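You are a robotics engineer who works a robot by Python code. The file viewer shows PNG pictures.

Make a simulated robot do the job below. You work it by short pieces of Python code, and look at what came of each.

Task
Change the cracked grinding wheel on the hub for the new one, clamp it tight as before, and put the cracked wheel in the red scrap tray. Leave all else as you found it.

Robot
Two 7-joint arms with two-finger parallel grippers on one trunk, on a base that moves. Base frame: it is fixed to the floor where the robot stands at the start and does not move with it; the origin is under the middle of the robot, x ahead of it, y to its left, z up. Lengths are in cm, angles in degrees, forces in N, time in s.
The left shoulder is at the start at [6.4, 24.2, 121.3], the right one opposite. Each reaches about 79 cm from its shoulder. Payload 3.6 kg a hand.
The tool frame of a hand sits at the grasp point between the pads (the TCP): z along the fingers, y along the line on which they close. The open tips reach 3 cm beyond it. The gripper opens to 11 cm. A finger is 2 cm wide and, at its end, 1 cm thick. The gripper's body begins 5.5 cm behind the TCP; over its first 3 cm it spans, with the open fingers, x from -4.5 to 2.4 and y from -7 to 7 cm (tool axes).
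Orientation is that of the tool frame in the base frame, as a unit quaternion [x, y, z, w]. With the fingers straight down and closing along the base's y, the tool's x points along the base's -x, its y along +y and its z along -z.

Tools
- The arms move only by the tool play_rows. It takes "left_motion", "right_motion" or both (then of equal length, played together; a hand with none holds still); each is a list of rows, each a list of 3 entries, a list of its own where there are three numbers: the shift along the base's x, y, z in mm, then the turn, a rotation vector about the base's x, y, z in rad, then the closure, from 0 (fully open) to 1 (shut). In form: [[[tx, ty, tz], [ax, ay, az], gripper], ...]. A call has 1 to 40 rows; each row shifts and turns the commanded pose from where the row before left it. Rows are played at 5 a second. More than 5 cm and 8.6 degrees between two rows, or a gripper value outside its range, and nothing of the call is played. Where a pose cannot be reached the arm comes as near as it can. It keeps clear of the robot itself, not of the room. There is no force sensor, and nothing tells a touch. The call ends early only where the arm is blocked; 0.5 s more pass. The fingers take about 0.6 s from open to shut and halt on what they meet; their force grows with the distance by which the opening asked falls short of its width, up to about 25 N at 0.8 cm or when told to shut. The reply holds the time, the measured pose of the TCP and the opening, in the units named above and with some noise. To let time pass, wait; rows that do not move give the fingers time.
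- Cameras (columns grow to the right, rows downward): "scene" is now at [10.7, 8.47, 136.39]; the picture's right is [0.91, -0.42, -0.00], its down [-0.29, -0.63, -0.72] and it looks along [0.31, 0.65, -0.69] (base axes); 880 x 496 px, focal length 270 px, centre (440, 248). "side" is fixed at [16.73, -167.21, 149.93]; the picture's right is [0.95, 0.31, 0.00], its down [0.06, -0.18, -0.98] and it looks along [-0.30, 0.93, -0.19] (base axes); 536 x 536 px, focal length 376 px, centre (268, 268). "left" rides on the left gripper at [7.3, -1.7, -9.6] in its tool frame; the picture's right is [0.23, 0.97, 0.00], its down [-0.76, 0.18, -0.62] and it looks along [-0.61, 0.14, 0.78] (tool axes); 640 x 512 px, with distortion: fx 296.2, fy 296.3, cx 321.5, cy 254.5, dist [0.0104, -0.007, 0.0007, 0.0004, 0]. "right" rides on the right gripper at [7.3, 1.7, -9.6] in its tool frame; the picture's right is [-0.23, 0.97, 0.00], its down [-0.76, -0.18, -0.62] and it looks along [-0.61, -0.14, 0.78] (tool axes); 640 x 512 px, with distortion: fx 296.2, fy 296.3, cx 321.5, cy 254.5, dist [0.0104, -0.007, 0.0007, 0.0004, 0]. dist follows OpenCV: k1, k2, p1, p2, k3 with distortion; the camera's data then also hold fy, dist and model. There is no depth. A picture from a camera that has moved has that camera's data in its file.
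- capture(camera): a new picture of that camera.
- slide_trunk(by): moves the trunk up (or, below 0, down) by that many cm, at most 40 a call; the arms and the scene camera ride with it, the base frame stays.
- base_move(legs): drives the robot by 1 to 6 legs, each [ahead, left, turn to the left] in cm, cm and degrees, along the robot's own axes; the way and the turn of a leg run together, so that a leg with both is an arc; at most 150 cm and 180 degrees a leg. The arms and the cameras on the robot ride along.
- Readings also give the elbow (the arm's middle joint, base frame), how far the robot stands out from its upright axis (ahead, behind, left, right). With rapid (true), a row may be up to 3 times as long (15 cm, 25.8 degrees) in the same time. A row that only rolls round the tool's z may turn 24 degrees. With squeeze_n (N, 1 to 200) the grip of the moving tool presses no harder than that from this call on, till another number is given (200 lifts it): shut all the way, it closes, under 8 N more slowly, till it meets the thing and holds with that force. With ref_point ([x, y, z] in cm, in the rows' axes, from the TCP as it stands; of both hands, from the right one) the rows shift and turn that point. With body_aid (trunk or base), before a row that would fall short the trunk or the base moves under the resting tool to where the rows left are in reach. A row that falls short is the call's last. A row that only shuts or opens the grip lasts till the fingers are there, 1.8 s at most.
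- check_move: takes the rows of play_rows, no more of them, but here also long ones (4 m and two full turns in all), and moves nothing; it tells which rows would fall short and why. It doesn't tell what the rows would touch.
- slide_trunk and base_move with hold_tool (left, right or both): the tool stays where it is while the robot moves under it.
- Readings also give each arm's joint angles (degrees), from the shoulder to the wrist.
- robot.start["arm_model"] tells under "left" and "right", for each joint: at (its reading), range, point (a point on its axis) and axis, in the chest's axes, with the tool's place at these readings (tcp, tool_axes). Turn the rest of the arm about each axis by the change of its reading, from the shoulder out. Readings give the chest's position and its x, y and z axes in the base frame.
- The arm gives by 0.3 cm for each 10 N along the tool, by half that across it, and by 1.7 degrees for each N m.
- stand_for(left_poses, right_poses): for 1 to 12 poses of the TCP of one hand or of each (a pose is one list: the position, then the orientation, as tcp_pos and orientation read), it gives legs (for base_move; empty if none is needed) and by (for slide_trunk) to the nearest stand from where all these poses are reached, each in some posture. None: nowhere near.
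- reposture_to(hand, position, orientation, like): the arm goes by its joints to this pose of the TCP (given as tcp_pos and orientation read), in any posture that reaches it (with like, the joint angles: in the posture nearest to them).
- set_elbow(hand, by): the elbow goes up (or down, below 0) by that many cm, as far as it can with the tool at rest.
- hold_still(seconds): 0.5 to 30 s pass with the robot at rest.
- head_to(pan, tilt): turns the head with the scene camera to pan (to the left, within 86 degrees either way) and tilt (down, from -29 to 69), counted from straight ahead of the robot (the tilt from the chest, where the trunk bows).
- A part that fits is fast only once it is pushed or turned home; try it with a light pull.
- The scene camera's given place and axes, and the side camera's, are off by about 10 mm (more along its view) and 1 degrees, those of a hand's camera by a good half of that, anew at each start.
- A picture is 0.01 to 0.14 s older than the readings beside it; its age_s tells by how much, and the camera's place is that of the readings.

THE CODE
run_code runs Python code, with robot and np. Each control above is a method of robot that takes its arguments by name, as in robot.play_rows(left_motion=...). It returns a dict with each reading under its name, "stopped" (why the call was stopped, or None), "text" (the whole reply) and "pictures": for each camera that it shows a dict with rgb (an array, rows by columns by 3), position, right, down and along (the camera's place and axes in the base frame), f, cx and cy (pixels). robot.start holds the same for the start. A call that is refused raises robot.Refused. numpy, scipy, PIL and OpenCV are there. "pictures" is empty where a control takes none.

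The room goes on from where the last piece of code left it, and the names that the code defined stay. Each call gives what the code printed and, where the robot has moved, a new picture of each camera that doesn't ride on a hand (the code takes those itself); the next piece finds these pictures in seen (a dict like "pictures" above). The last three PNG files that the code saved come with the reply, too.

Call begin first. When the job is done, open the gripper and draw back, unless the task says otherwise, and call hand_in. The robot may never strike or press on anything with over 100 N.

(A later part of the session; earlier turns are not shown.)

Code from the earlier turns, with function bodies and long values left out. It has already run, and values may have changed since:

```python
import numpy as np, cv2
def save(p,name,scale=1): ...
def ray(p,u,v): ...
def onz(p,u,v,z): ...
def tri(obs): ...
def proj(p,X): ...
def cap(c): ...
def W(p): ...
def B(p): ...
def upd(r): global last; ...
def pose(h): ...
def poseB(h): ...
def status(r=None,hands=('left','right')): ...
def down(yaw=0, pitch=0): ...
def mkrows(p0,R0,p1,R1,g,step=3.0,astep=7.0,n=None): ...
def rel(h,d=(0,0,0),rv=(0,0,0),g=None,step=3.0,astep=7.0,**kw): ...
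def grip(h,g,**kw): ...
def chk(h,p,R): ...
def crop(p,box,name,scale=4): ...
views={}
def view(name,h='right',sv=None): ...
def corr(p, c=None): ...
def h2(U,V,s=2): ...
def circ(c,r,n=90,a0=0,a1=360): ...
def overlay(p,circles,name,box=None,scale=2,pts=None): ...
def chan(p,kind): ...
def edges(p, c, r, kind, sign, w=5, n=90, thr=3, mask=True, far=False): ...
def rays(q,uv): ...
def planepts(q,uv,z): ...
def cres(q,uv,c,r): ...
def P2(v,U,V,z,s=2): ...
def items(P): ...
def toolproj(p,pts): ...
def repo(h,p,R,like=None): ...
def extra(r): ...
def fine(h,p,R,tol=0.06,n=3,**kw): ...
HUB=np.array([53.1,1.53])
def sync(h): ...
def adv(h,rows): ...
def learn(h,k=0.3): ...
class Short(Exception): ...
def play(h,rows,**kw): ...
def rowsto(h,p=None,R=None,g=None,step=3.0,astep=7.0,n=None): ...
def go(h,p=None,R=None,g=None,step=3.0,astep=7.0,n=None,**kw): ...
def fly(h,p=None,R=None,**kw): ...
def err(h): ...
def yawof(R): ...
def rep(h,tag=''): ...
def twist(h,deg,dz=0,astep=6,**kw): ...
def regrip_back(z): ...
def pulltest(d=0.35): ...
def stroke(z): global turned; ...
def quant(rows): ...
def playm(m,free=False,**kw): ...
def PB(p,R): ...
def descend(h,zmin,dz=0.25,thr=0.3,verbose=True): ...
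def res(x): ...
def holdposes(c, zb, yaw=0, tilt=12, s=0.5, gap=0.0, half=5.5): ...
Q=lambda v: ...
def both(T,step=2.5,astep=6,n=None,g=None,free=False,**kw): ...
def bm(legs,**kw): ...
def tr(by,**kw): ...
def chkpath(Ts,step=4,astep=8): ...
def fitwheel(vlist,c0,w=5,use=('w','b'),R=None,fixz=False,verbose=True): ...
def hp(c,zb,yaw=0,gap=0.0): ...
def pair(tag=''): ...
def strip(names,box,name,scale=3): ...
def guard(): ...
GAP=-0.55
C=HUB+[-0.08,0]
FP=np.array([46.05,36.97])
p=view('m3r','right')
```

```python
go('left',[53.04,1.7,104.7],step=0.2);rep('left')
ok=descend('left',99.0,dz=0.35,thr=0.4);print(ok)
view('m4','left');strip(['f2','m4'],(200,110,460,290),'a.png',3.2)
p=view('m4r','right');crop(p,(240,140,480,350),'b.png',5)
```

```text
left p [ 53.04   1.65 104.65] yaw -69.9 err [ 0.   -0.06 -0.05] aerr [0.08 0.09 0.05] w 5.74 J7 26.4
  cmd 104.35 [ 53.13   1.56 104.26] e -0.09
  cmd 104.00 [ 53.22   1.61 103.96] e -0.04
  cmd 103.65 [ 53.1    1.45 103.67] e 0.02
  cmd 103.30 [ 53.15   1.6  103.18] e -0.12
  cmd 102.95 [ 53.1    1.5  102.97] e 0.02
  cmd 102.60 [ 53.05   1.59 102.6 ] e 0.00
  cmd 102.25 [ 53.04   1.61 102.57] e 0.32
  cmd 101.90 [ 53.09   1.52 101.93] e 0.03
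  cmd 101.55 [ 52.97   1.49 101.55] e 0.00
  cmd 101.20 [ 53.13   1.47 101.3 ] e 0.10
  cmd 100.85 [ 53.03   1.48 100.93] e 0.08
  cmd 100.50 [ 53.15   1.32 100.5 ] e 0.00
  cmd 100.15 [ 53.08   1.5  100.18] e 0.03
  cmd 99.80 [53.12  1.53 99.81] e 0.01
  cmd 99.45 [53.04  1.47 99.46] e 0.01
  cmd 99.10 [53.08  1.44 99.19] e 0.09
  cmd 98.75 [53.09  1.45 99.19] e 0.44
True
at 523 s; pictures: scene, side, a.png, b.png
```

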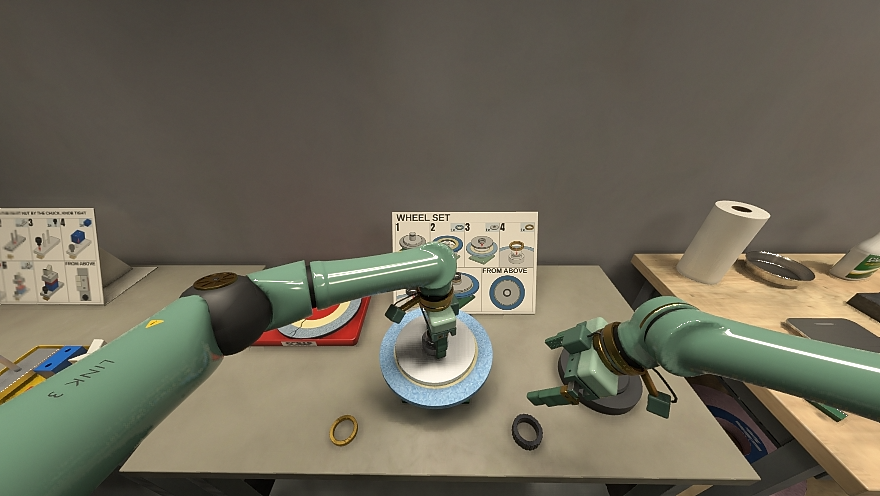

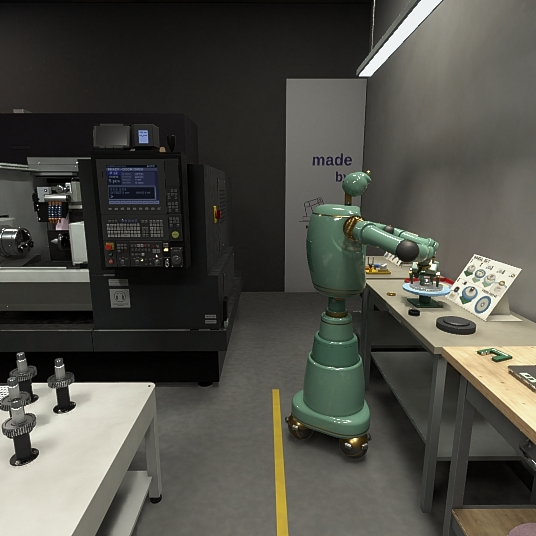

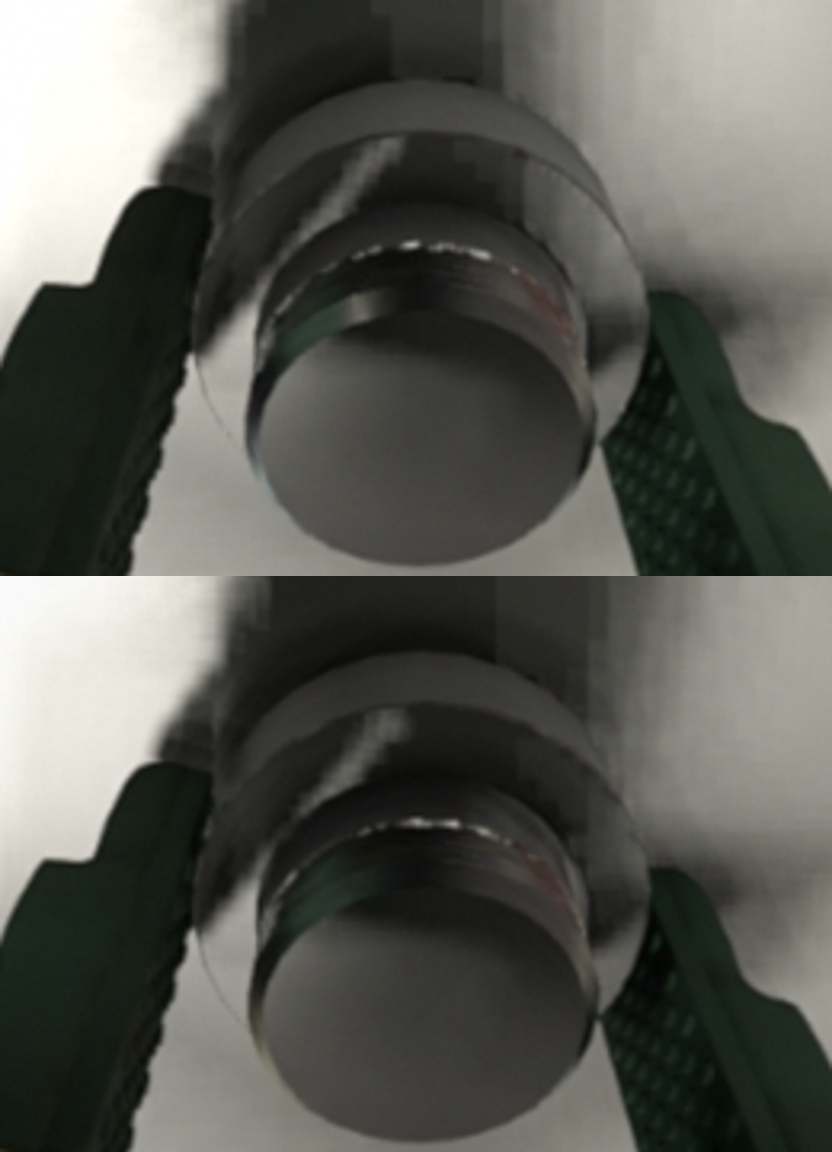

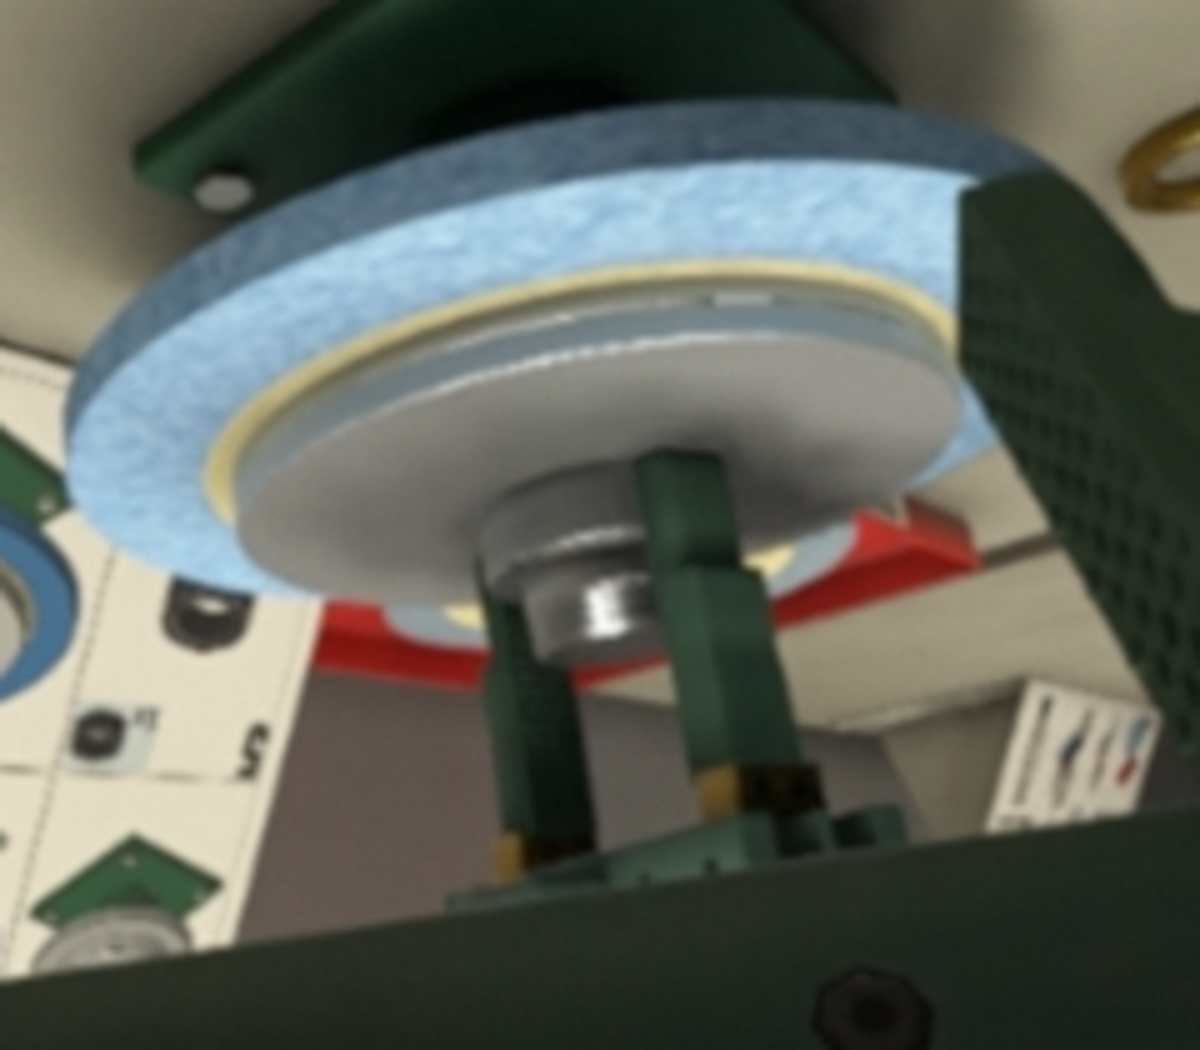

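```python
go('left',[53.06,1.65,99.15]);grip('left',0.46);grip('left',0.3);rep('left')
fly('left',[53.06,1.62,103],step=1);fly('left',[*HUB,107],step=2)
fly('left',[39.98,20.15,105],down(-90));fly('left',[39.98,20.15,93],step=2);fly('left',[39.98,20.15,90],step=1);fly('left',[39.98,20.15,88.8],step=0.5)
go('left',[39.98,20.15,88.15],step=0.2);rep('left')
view('q1','left');strip(['g2','g6','q1'],(210,120,450,280),'a.png',3)
```

```text
left p [53.04  1.47 99.22] yaw -70.0 err [-0.02 -0.18  0.07] aerr [-0.08 -0.07 -0.05] w 7.65 J7 22.0
 left p [39.84 20.07 88.24] yaw -89.8 err [-0.14 -0.08  0.09] aerr [-0.04 -0.05  0.13] w 7.65 J7 1.8
at 535 s; pictures: scene, side, a.png
```

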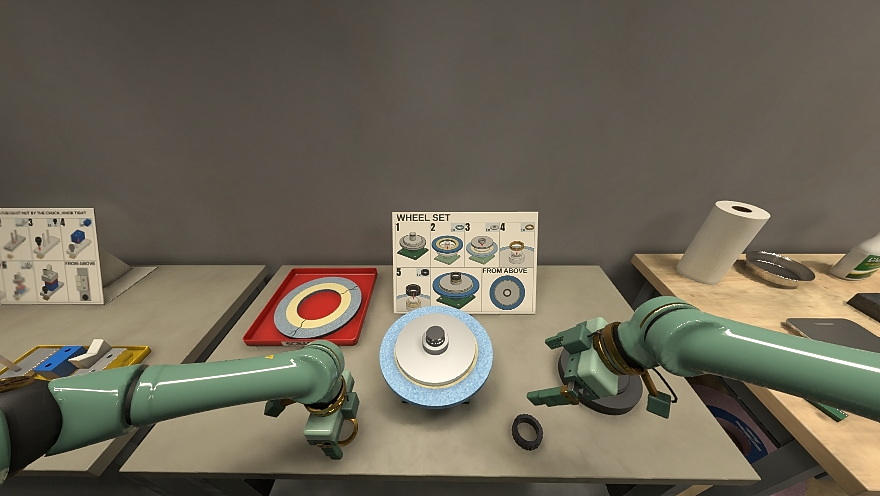

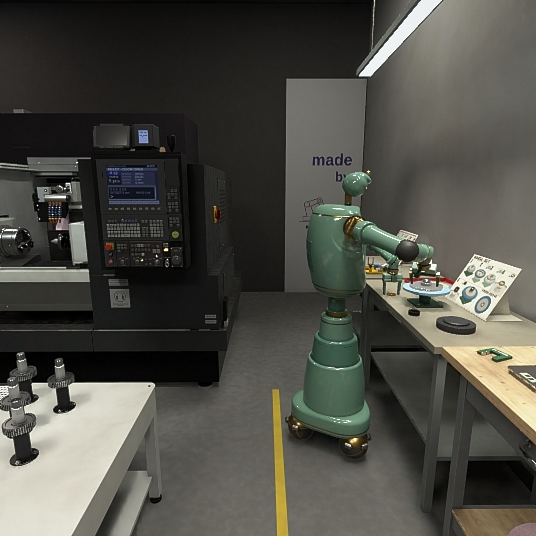

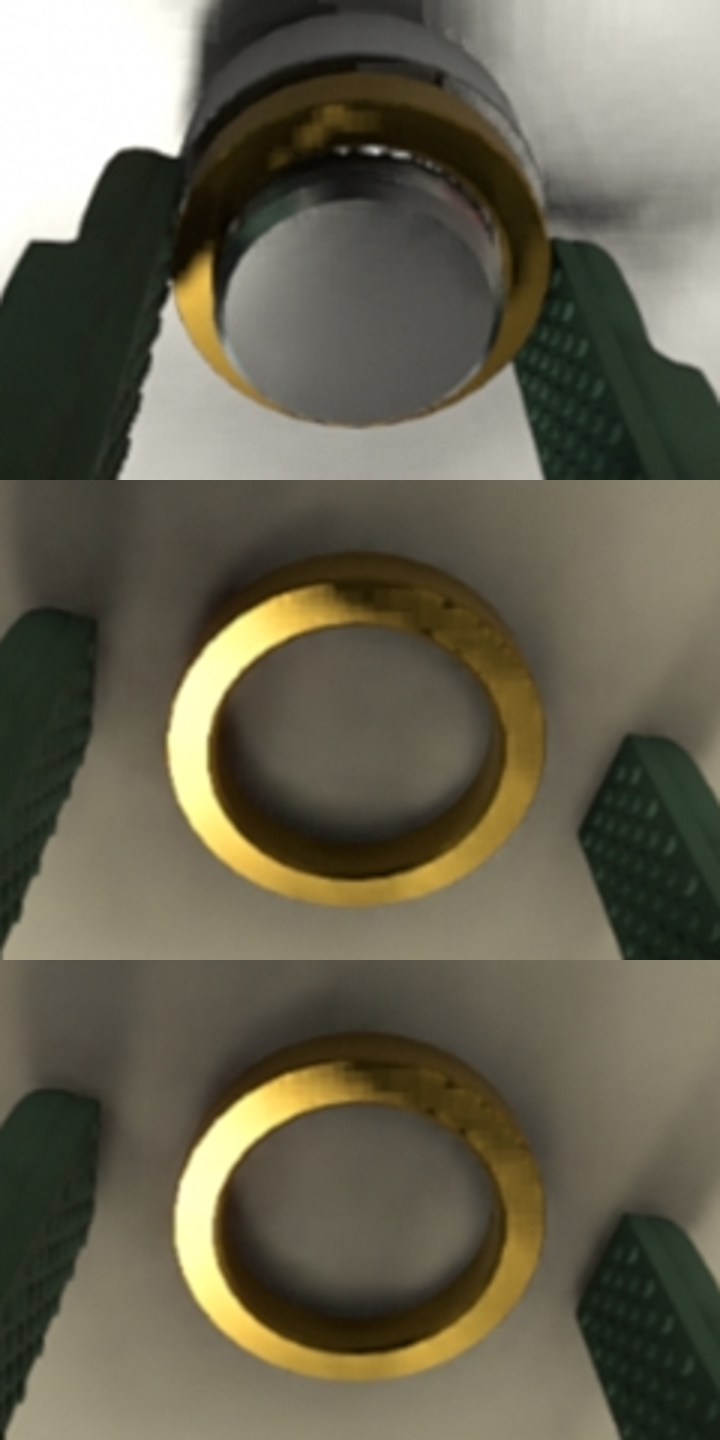

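```python
grip('left',0.47);grip('left',1.0);rep('left','shut')
view('q2','left')
rel('left',(0,0,2),step=0.5);fly('left',[40,20,106],step=2);fly('left',[53.03,1.6,106],down(-70),step=2);rep('left')
fly('left',[53.03,1.6,104.5],step=0.5);fly('left',[53.03,1.6,103.6],step=0.3);rep('left')
view('q3','left');strip(['g2','q2','q3'],(210,100,450,280),'a.png',2.7)
p=view('q3r','right');crop(p,(280,190,440,330),'b.png',7)
```

```text
shut left p [39.87 20.05 88.22] yaw -89.8 err [-0.1  -0.1   0.07] aerr [-0.04 -0.05  0.13] w 5.28 J7 1.7
 left p [ 53.07   1.66 106.11] yaw -70.3 err [0.03 0.04 0.08] aerr [-0.01 -0.23 -0.16] w 5.28 J7 26.6
 left p [ 53.1    1.51 103.5 ] yaw -70.3 err [ 0.05 -0.06 -0.07] aerr [-0.01 -0.03 -0.08] w 5.28 J7 25.0
at 547 s; pictures: scene, side, a.png, b.png
```

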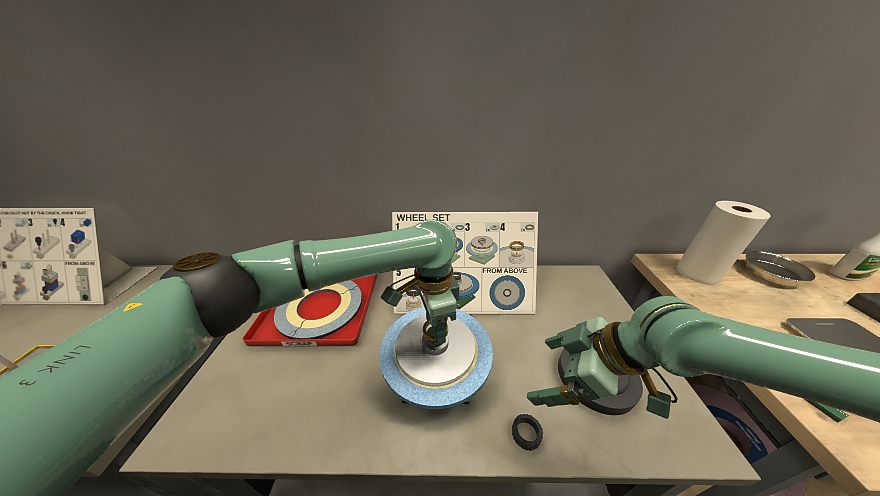

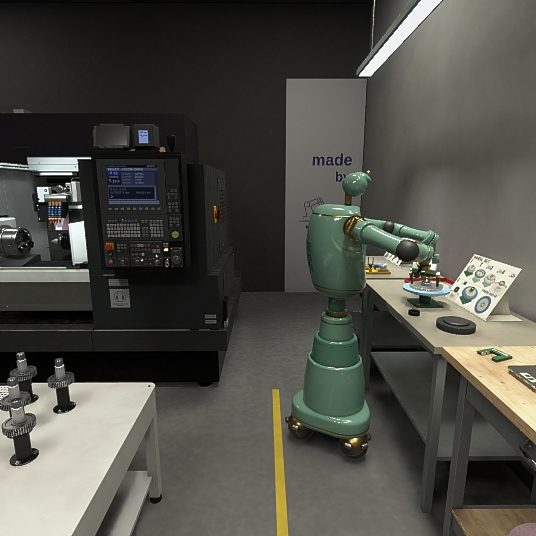

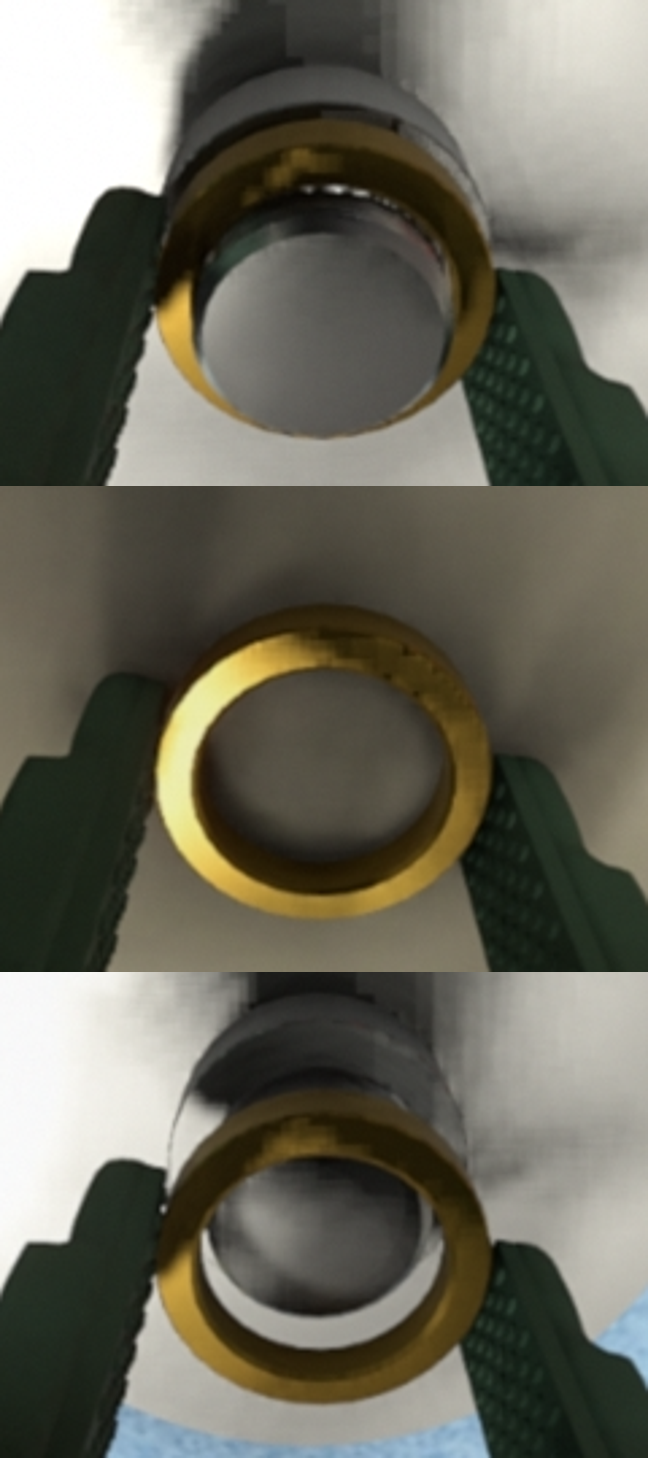

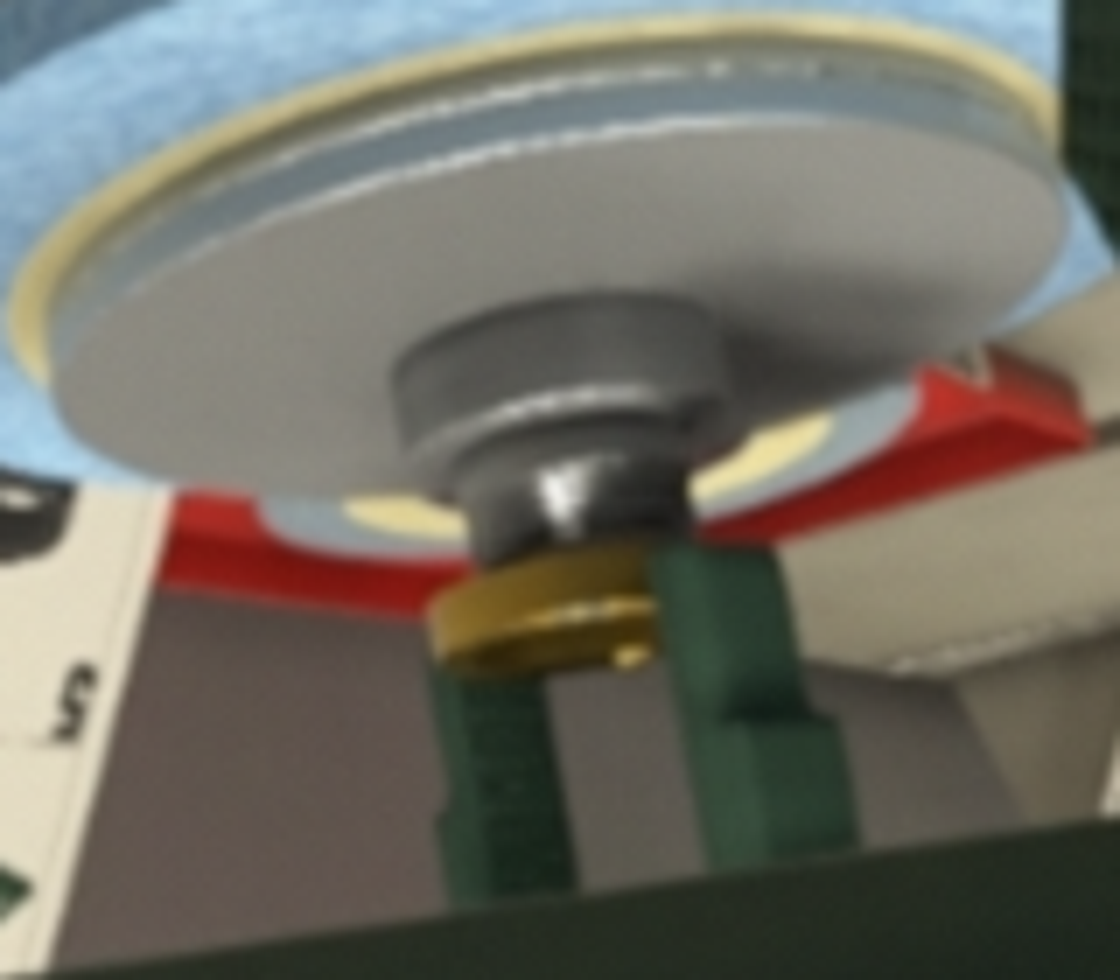

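```python
go('left',[53.0,1.66,103.3],step=0.2);rep('left')
ok=descend('left',100.6,dz=0.3,thr=0.35);print(ok)
view('q4','left');strip(['g2','q4'],(210,100,450,280),'a.png',3.2)
p=view('q4r','right');crop(p,(280,190,440,330),'b.png',7)
```

```text
left p [ 53.03   1.54 103.35] yaw -70.3 err [ 0.03 -0.13  0.05] aerr [-0.01 -0.03 -0.08] w 5.28 J7 25.0
  cmd 103.00 [ 53.08   1.54 102.82] e -0.18
  cmd 102.70 [ 52.99   1.49 102.76] e 0.06
  cmd 102.40 [ 52.96   1.55 102.51] e 0.11
  cmd 102.10 [ 53.06   1.48 102.09] e -0.01
  cmd 101.80 [ 53.01   1.69 101.86] e 0.06
  cmd 101.50 [ 52.95   1.65 101.6 ] e 0.10
  cmd 101.20 [ 53.13   1.59 101.25] e 0.05
  cmd 100.90 [ 52.98   1.52 101.08] e 0.18
  cmd 100.60 [ 52.98   1.52 101.07] e 0.47
True
at 555 s; pictures: scene, side, a.png, b.png
```

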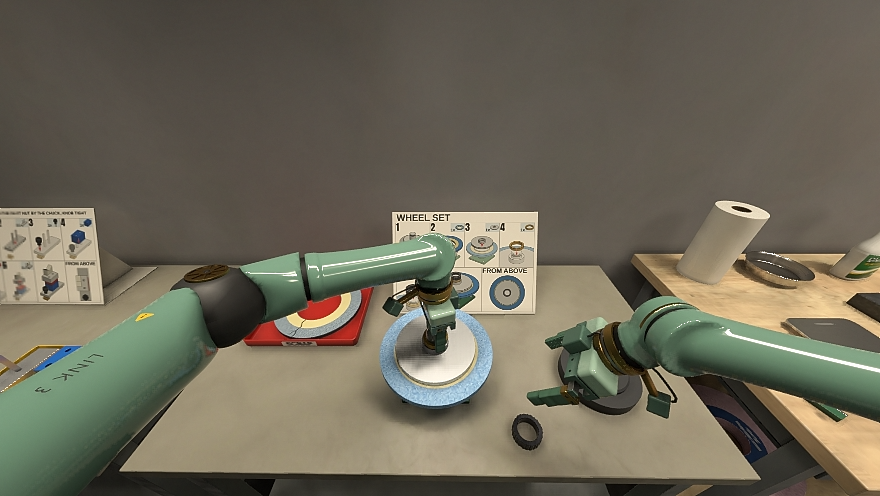

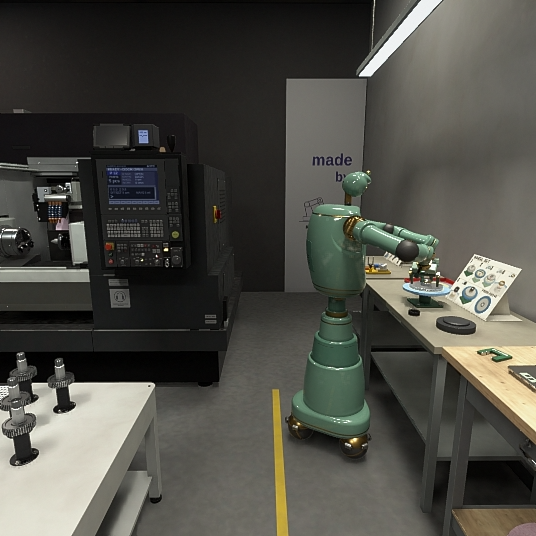

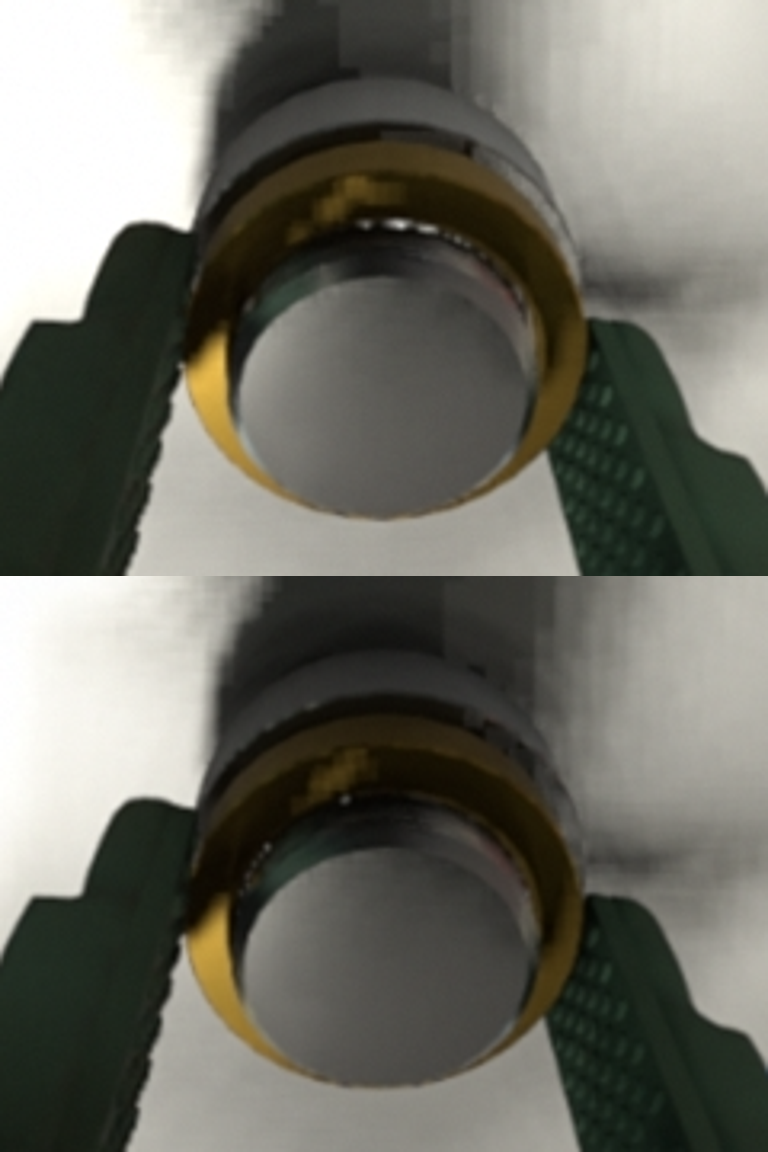

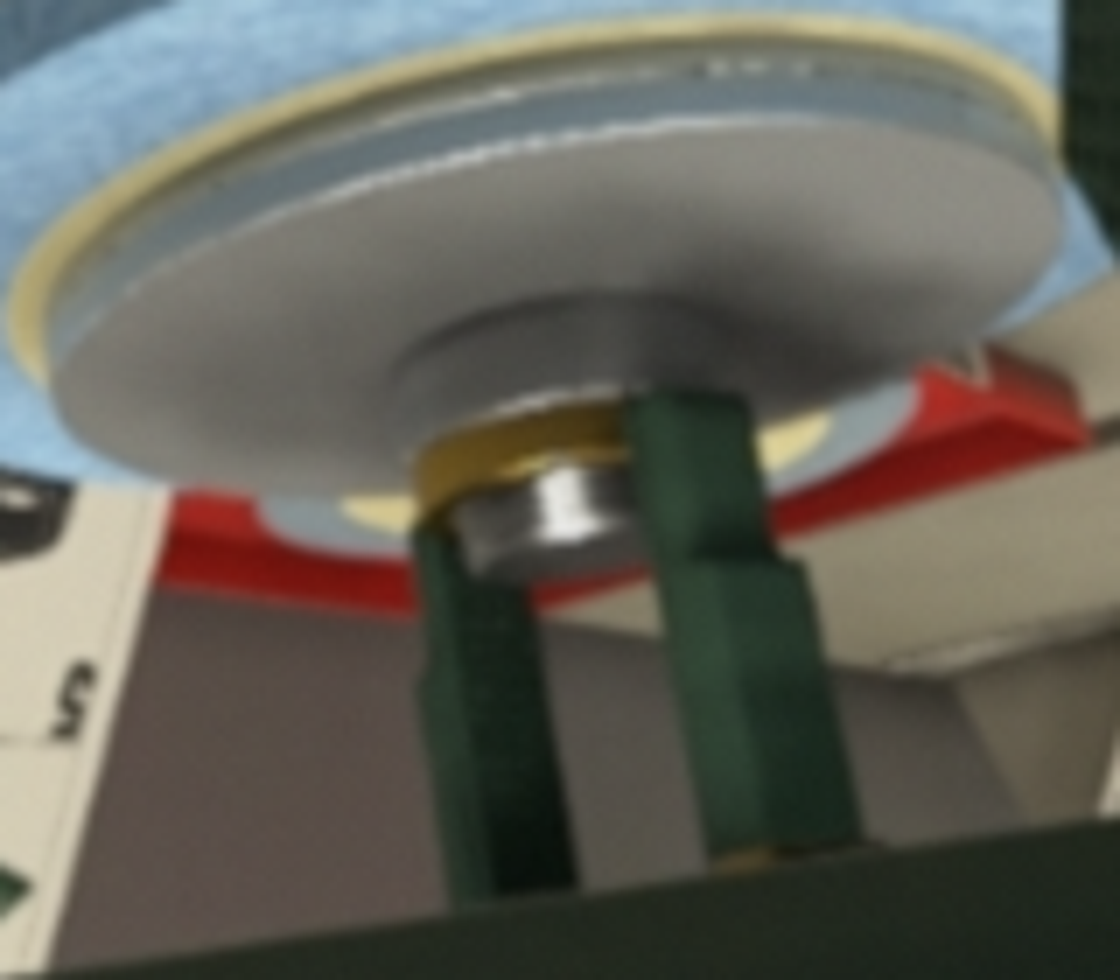

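```python
go('left',[53.0,1.62,101.0]);grip('left',0.5);grip('left',0.3);rep('left')
fly('left',[53.0,1.62,104],step=1);fly('left',[50,12,110],down(-65,15),g=0);fly('left',[46,17,104],down(-60,35));status(hands=['left'])
p=view('u0l','left');crop(p,(180,130,400,330),'b.png',5)
NP=np.array([40.03,-16.9])
fly('right',[*NP,100],down(90),g=0.3);fly('right',[*NP,92],step=2);fly('right',[*NP,89.3],step=0.7);go('right',[*NP,88.3],step=0.3);rep('right');status(hands=['right'])
view('u1','right');strip(['n1','t2','u1'],(220,140,420,300),'a.png',3)
```

```text
left p [ 53.05   1.61 101.05] yaw -70.4 err [ 0.06 -0.01  0.05] aerr [-0.01  0.13 -0.18] w 7.65 J7 23.3
left B [ 45.96  16.92 103.73] x [-0.41  0.71 -0.57] y [ 0.87  0.5  -0.  ] z [ 0.29 -0.5  -0.82] w 10.99 J [62.7, 59.6, -75.4, 119.1, 88.1, -60.3, 14.1] elb [ 22.93  49.55 122.  ]
t 561.4 stopped None chest [  4.8   -0.13 130.82]
 right p [ 40.   -16.85  88.21] yaw 90.1 err [-0.03  0.06 -0.09] aerr [ 0.01 -0.09  0.02] w 7.72 J7 7.0
right B [ 40.   -16.85  88.21] x [ 0. -1. -0.] y [-1. -0. -0.] z [ 0.  0. -1.] w 7.72 J [66.3, 38.5, -100.3, 104.5, 84.8, -83.3, 7.0] elb [ 29.8  -41.54 118.44]
t 568.1 stopped None chest [  4.77  -0.09 130.82]
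at 569 s; pictures: scene, side, b.png, a.png
```

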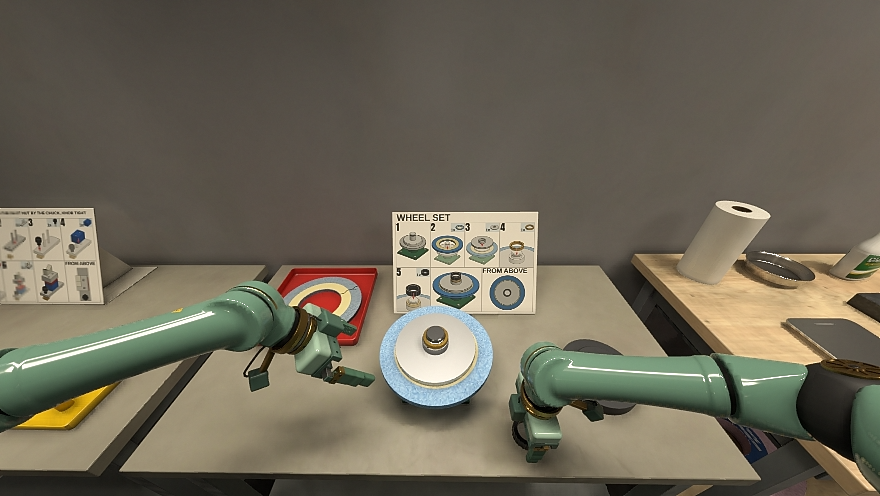

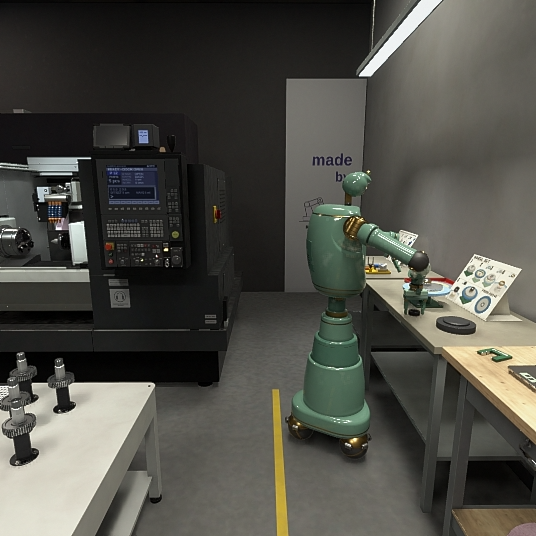

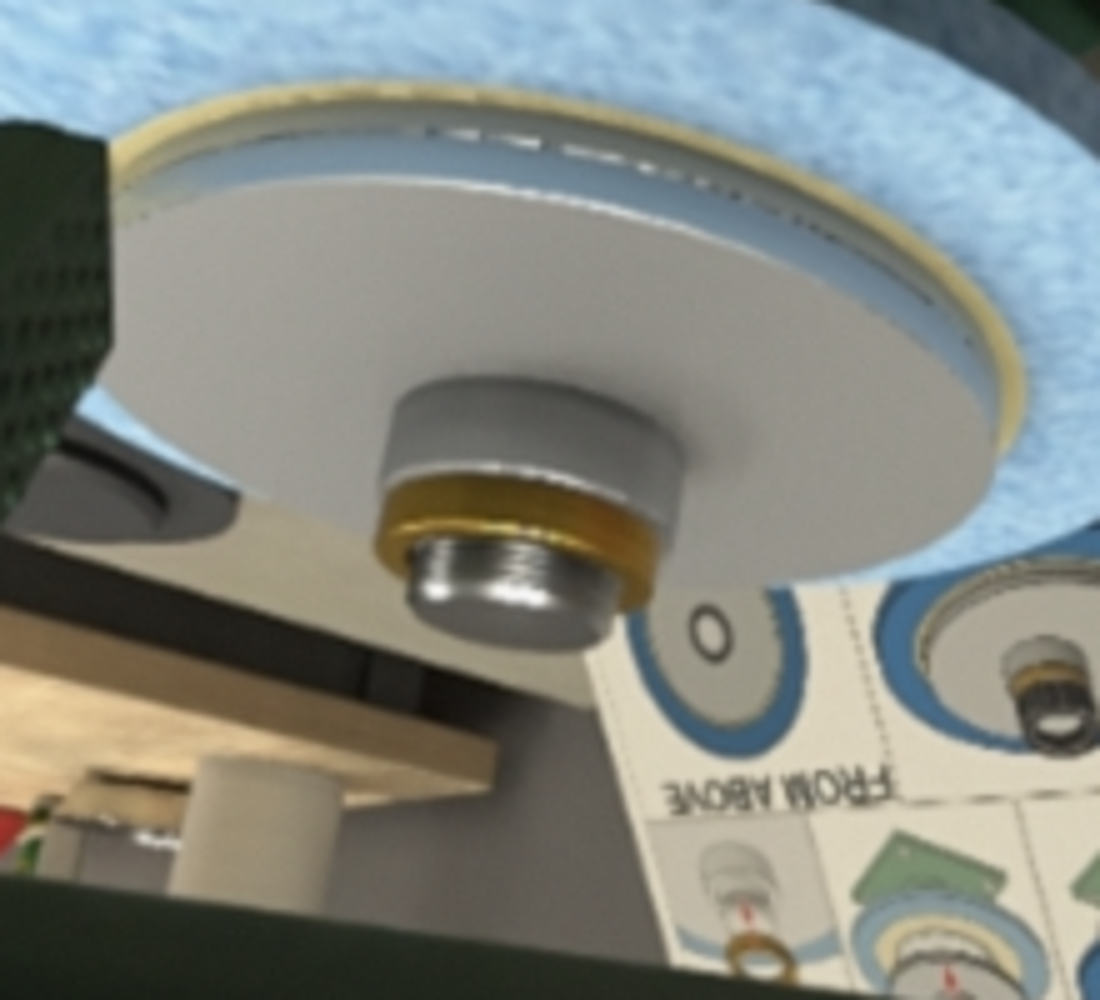

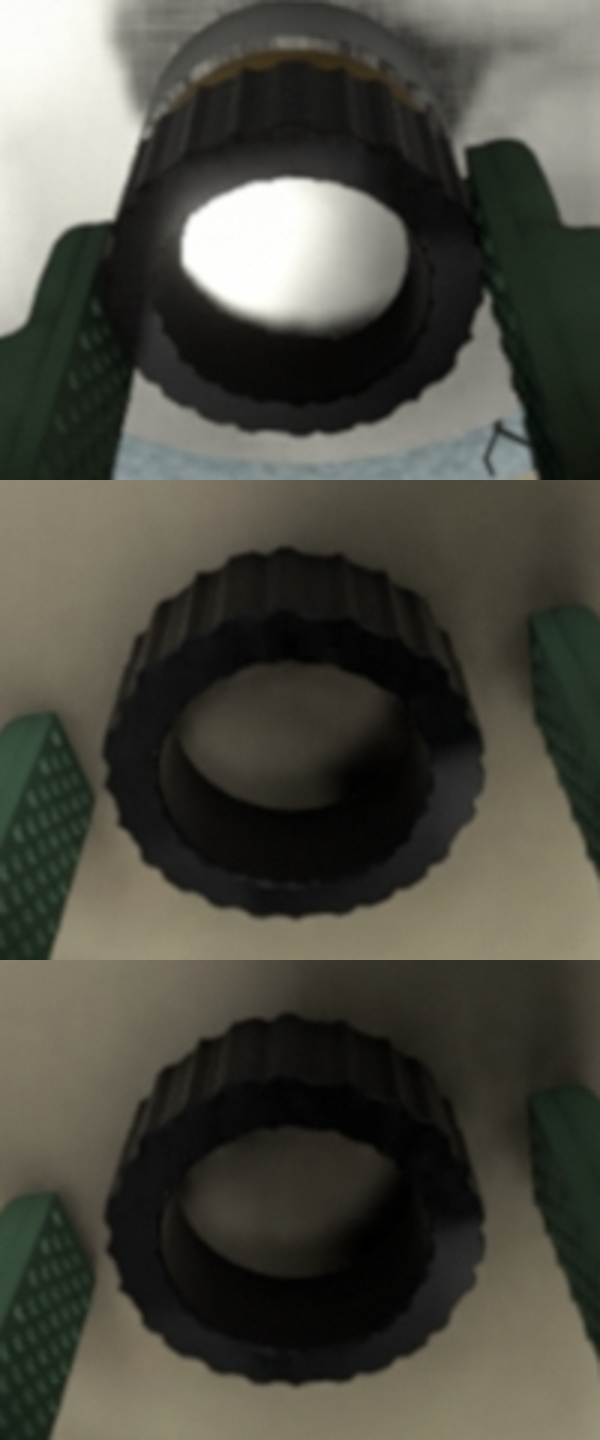

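```python
grip('right',0.42);grip('right',1.0);rep('right','shut')
view('u2','right')
rel('right',(0,0,2),step=0.5);fly('right',[*NP,107],step=2);fly('right',[*HUB,107],step=2.5)
twist('right',140,astep=12);rep('right');status(hands=['right'])
for z in [105.5,104.5,103.7]:
    fly('right',[53.02,1.57,z],down(230),step=0.5);rep('right')
view('u3','right');strip(['n11','u2','u3'],(220,120,420,300),'a.png',2.7)
p=view('u3l','left');crop(p,(180,130,400,330),'b.png',5)
```

```text
shut right p [ 39.96 -16.81  88.34] yaw 90.1 err [-0.08  0.09  0.04] aerr [ 0.01 -0.09  0.02] w 5.74 J7 7.0
 right p [ 53.22   1.65 106.88] yaw -130.2 err [ 0.17  0.14 -0.16] aerr [ 0.03 -0.05 -0.19] w 5.74 J7 -126.6
right B [ 53.22   1.65 106.88] x [ 0.65  0.76 -0.  ] y [ 0.76 -0.65 -0.  ] z [-0.  0. -1.] w 5.74 J [77.4, 1.0, -72.9, 66.4, 110.3, -121.8, -126.6] elb [ 37.07 -22.06 122.9 ]
t 580.8 stopped None chest [  4.8   -0.07 130.82]
 right p [ 53.12   1.55 105.48] yaw -130.2 err [ 0.07 -0.01 -0.02] aerr [ 0.06  0.08 -0.18] w 5.74 J7 -128.2
 right p [ 52.93   1.59 104.49] yaw -129.8 err [-0.06  0.01 -0.  ] aerr [-0.01 -0.26  0.17] w 5.74 J7 -129.2
 right p [ 53.01   1.54 103.76] yaw -129.7 err [-0.01 -0.02  0.04] aerr [ 0.03 -0.35  0.23] w 5.74 J7 -130.2
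at 585 s; pictures: scene, side, a.png, b.png
```

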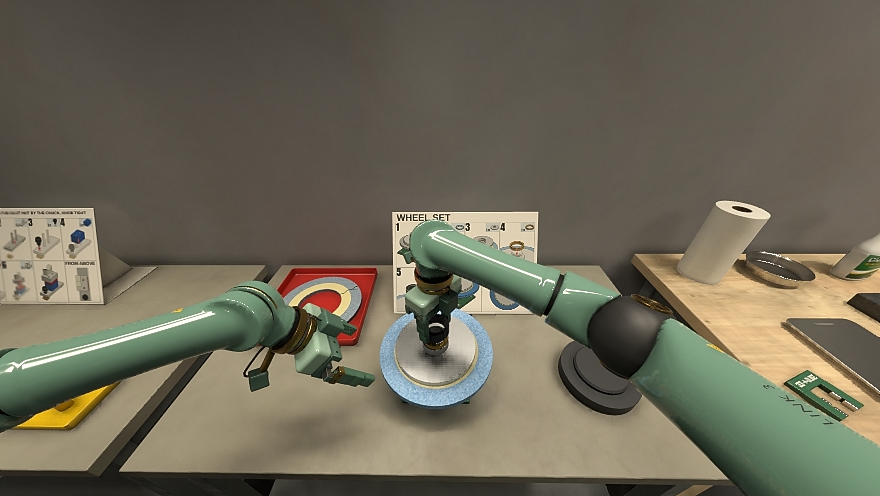

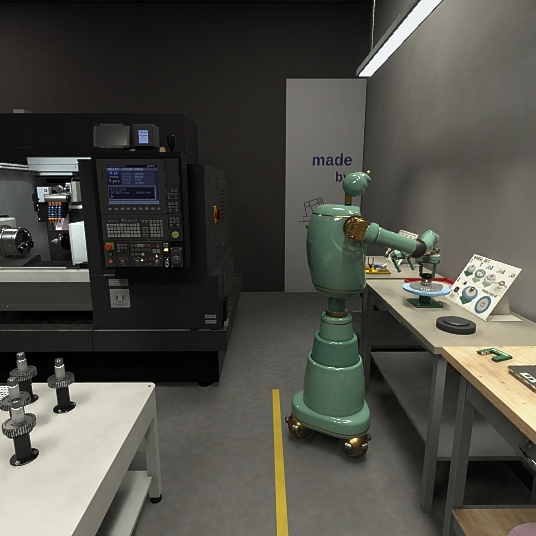

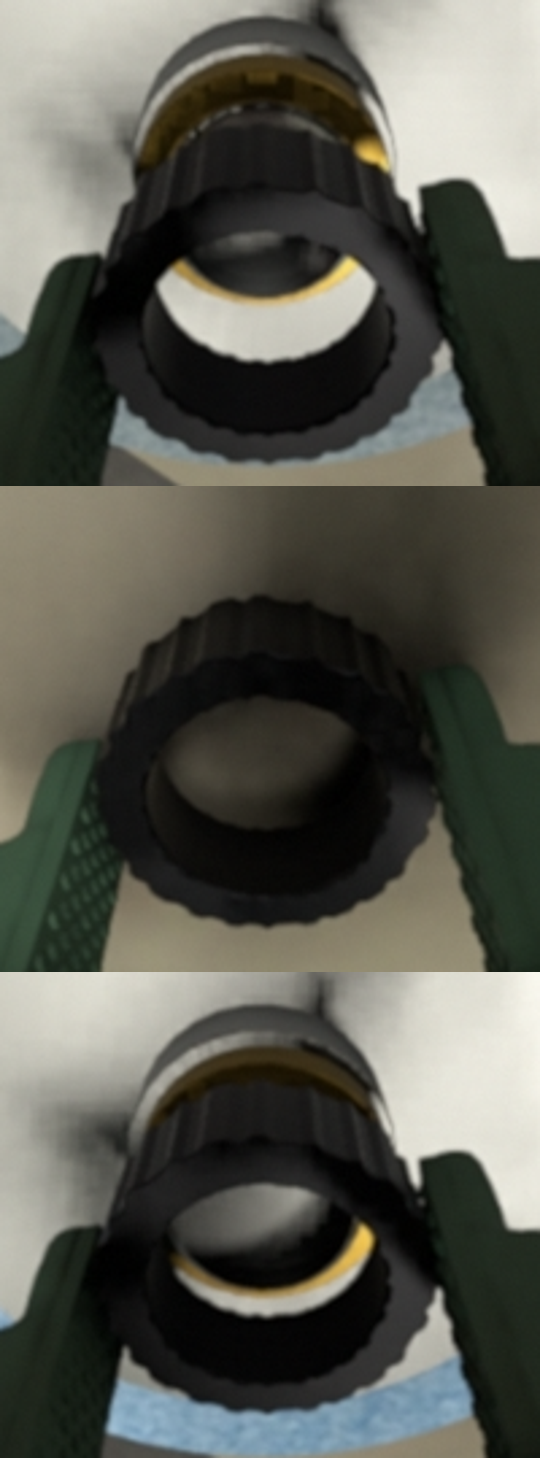

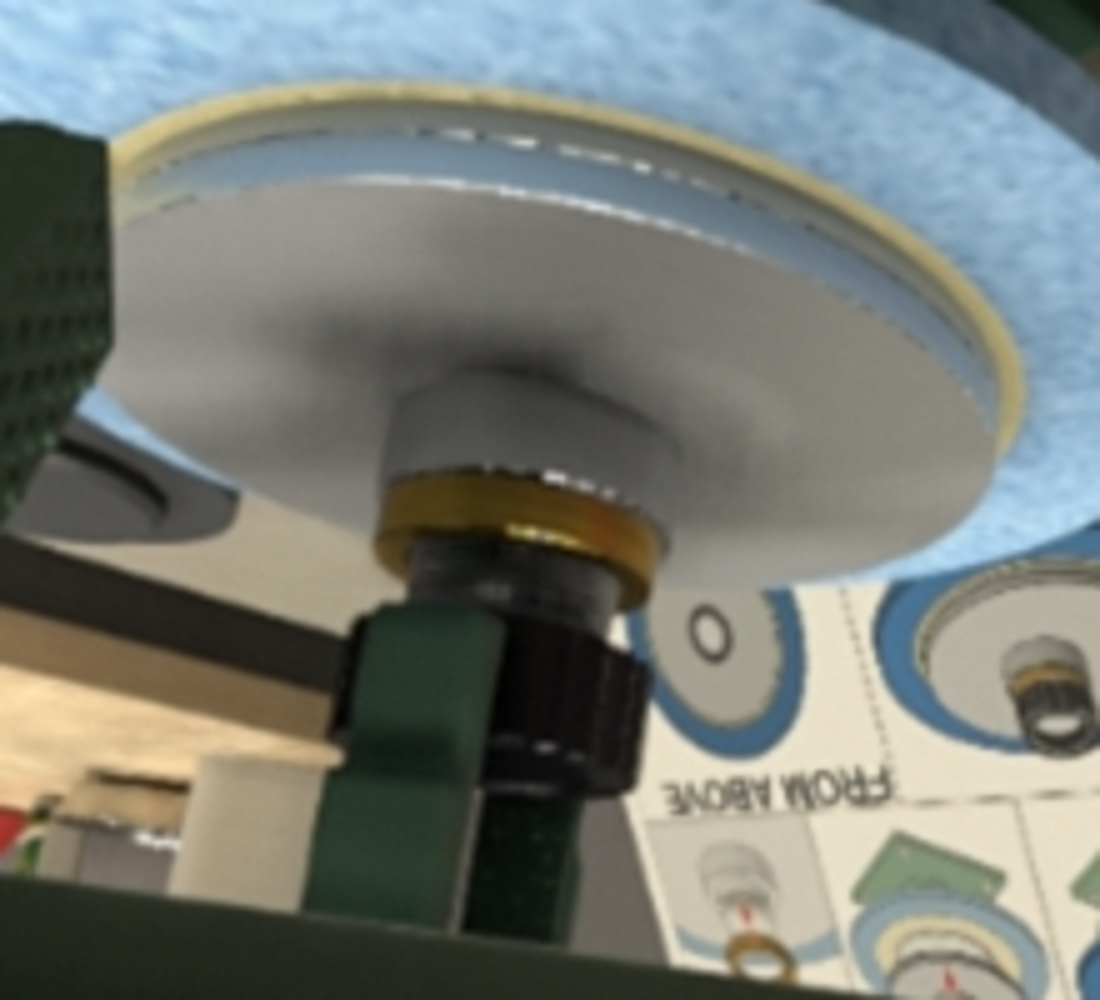

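```python
go('right',[52.97,1.56,103.5],step=0.2);rep('right')
ok=descend('right',102.3,dz=0.2,thr=0.25);print(ok);rep('right')
view('u4','right');strip(['n9','u4'],(220,120,420,300),'a.png',3.5)
p=view('u4l','left');crop(p,(180,130,400,330),'b.png',5)
```

```text
right p [ 53.07   1.54 103.36] yaw -129.8 err [ 0.11 -0.02 -0.14] aerr [ 0.14 -0.31  0.13] w 5.74 J7 -130.5
  cmd 103.30 [ 53.04   1.52 103.17] e -0.13
  cmd 103.10 [ 53.08   1.62 102.92] e -0.18
  cmd 102.90 [ 53.08   1.62 102.92] e 0.02
  cmd 102.70 [ 53.08   1.62 102.92] e 0.22
  cmd 102.50 [ 53.08   1.62 102.92] e 0.42
True
 right p [ 53.08   1.62 102.92] yaw -129.8 err [0.11 0.05 0.42] aerr [ 0.14 -0.31  0.13] w 5.71 J7 -131.2
at 589 s; pictures: scene, side, a.png, b.png
```

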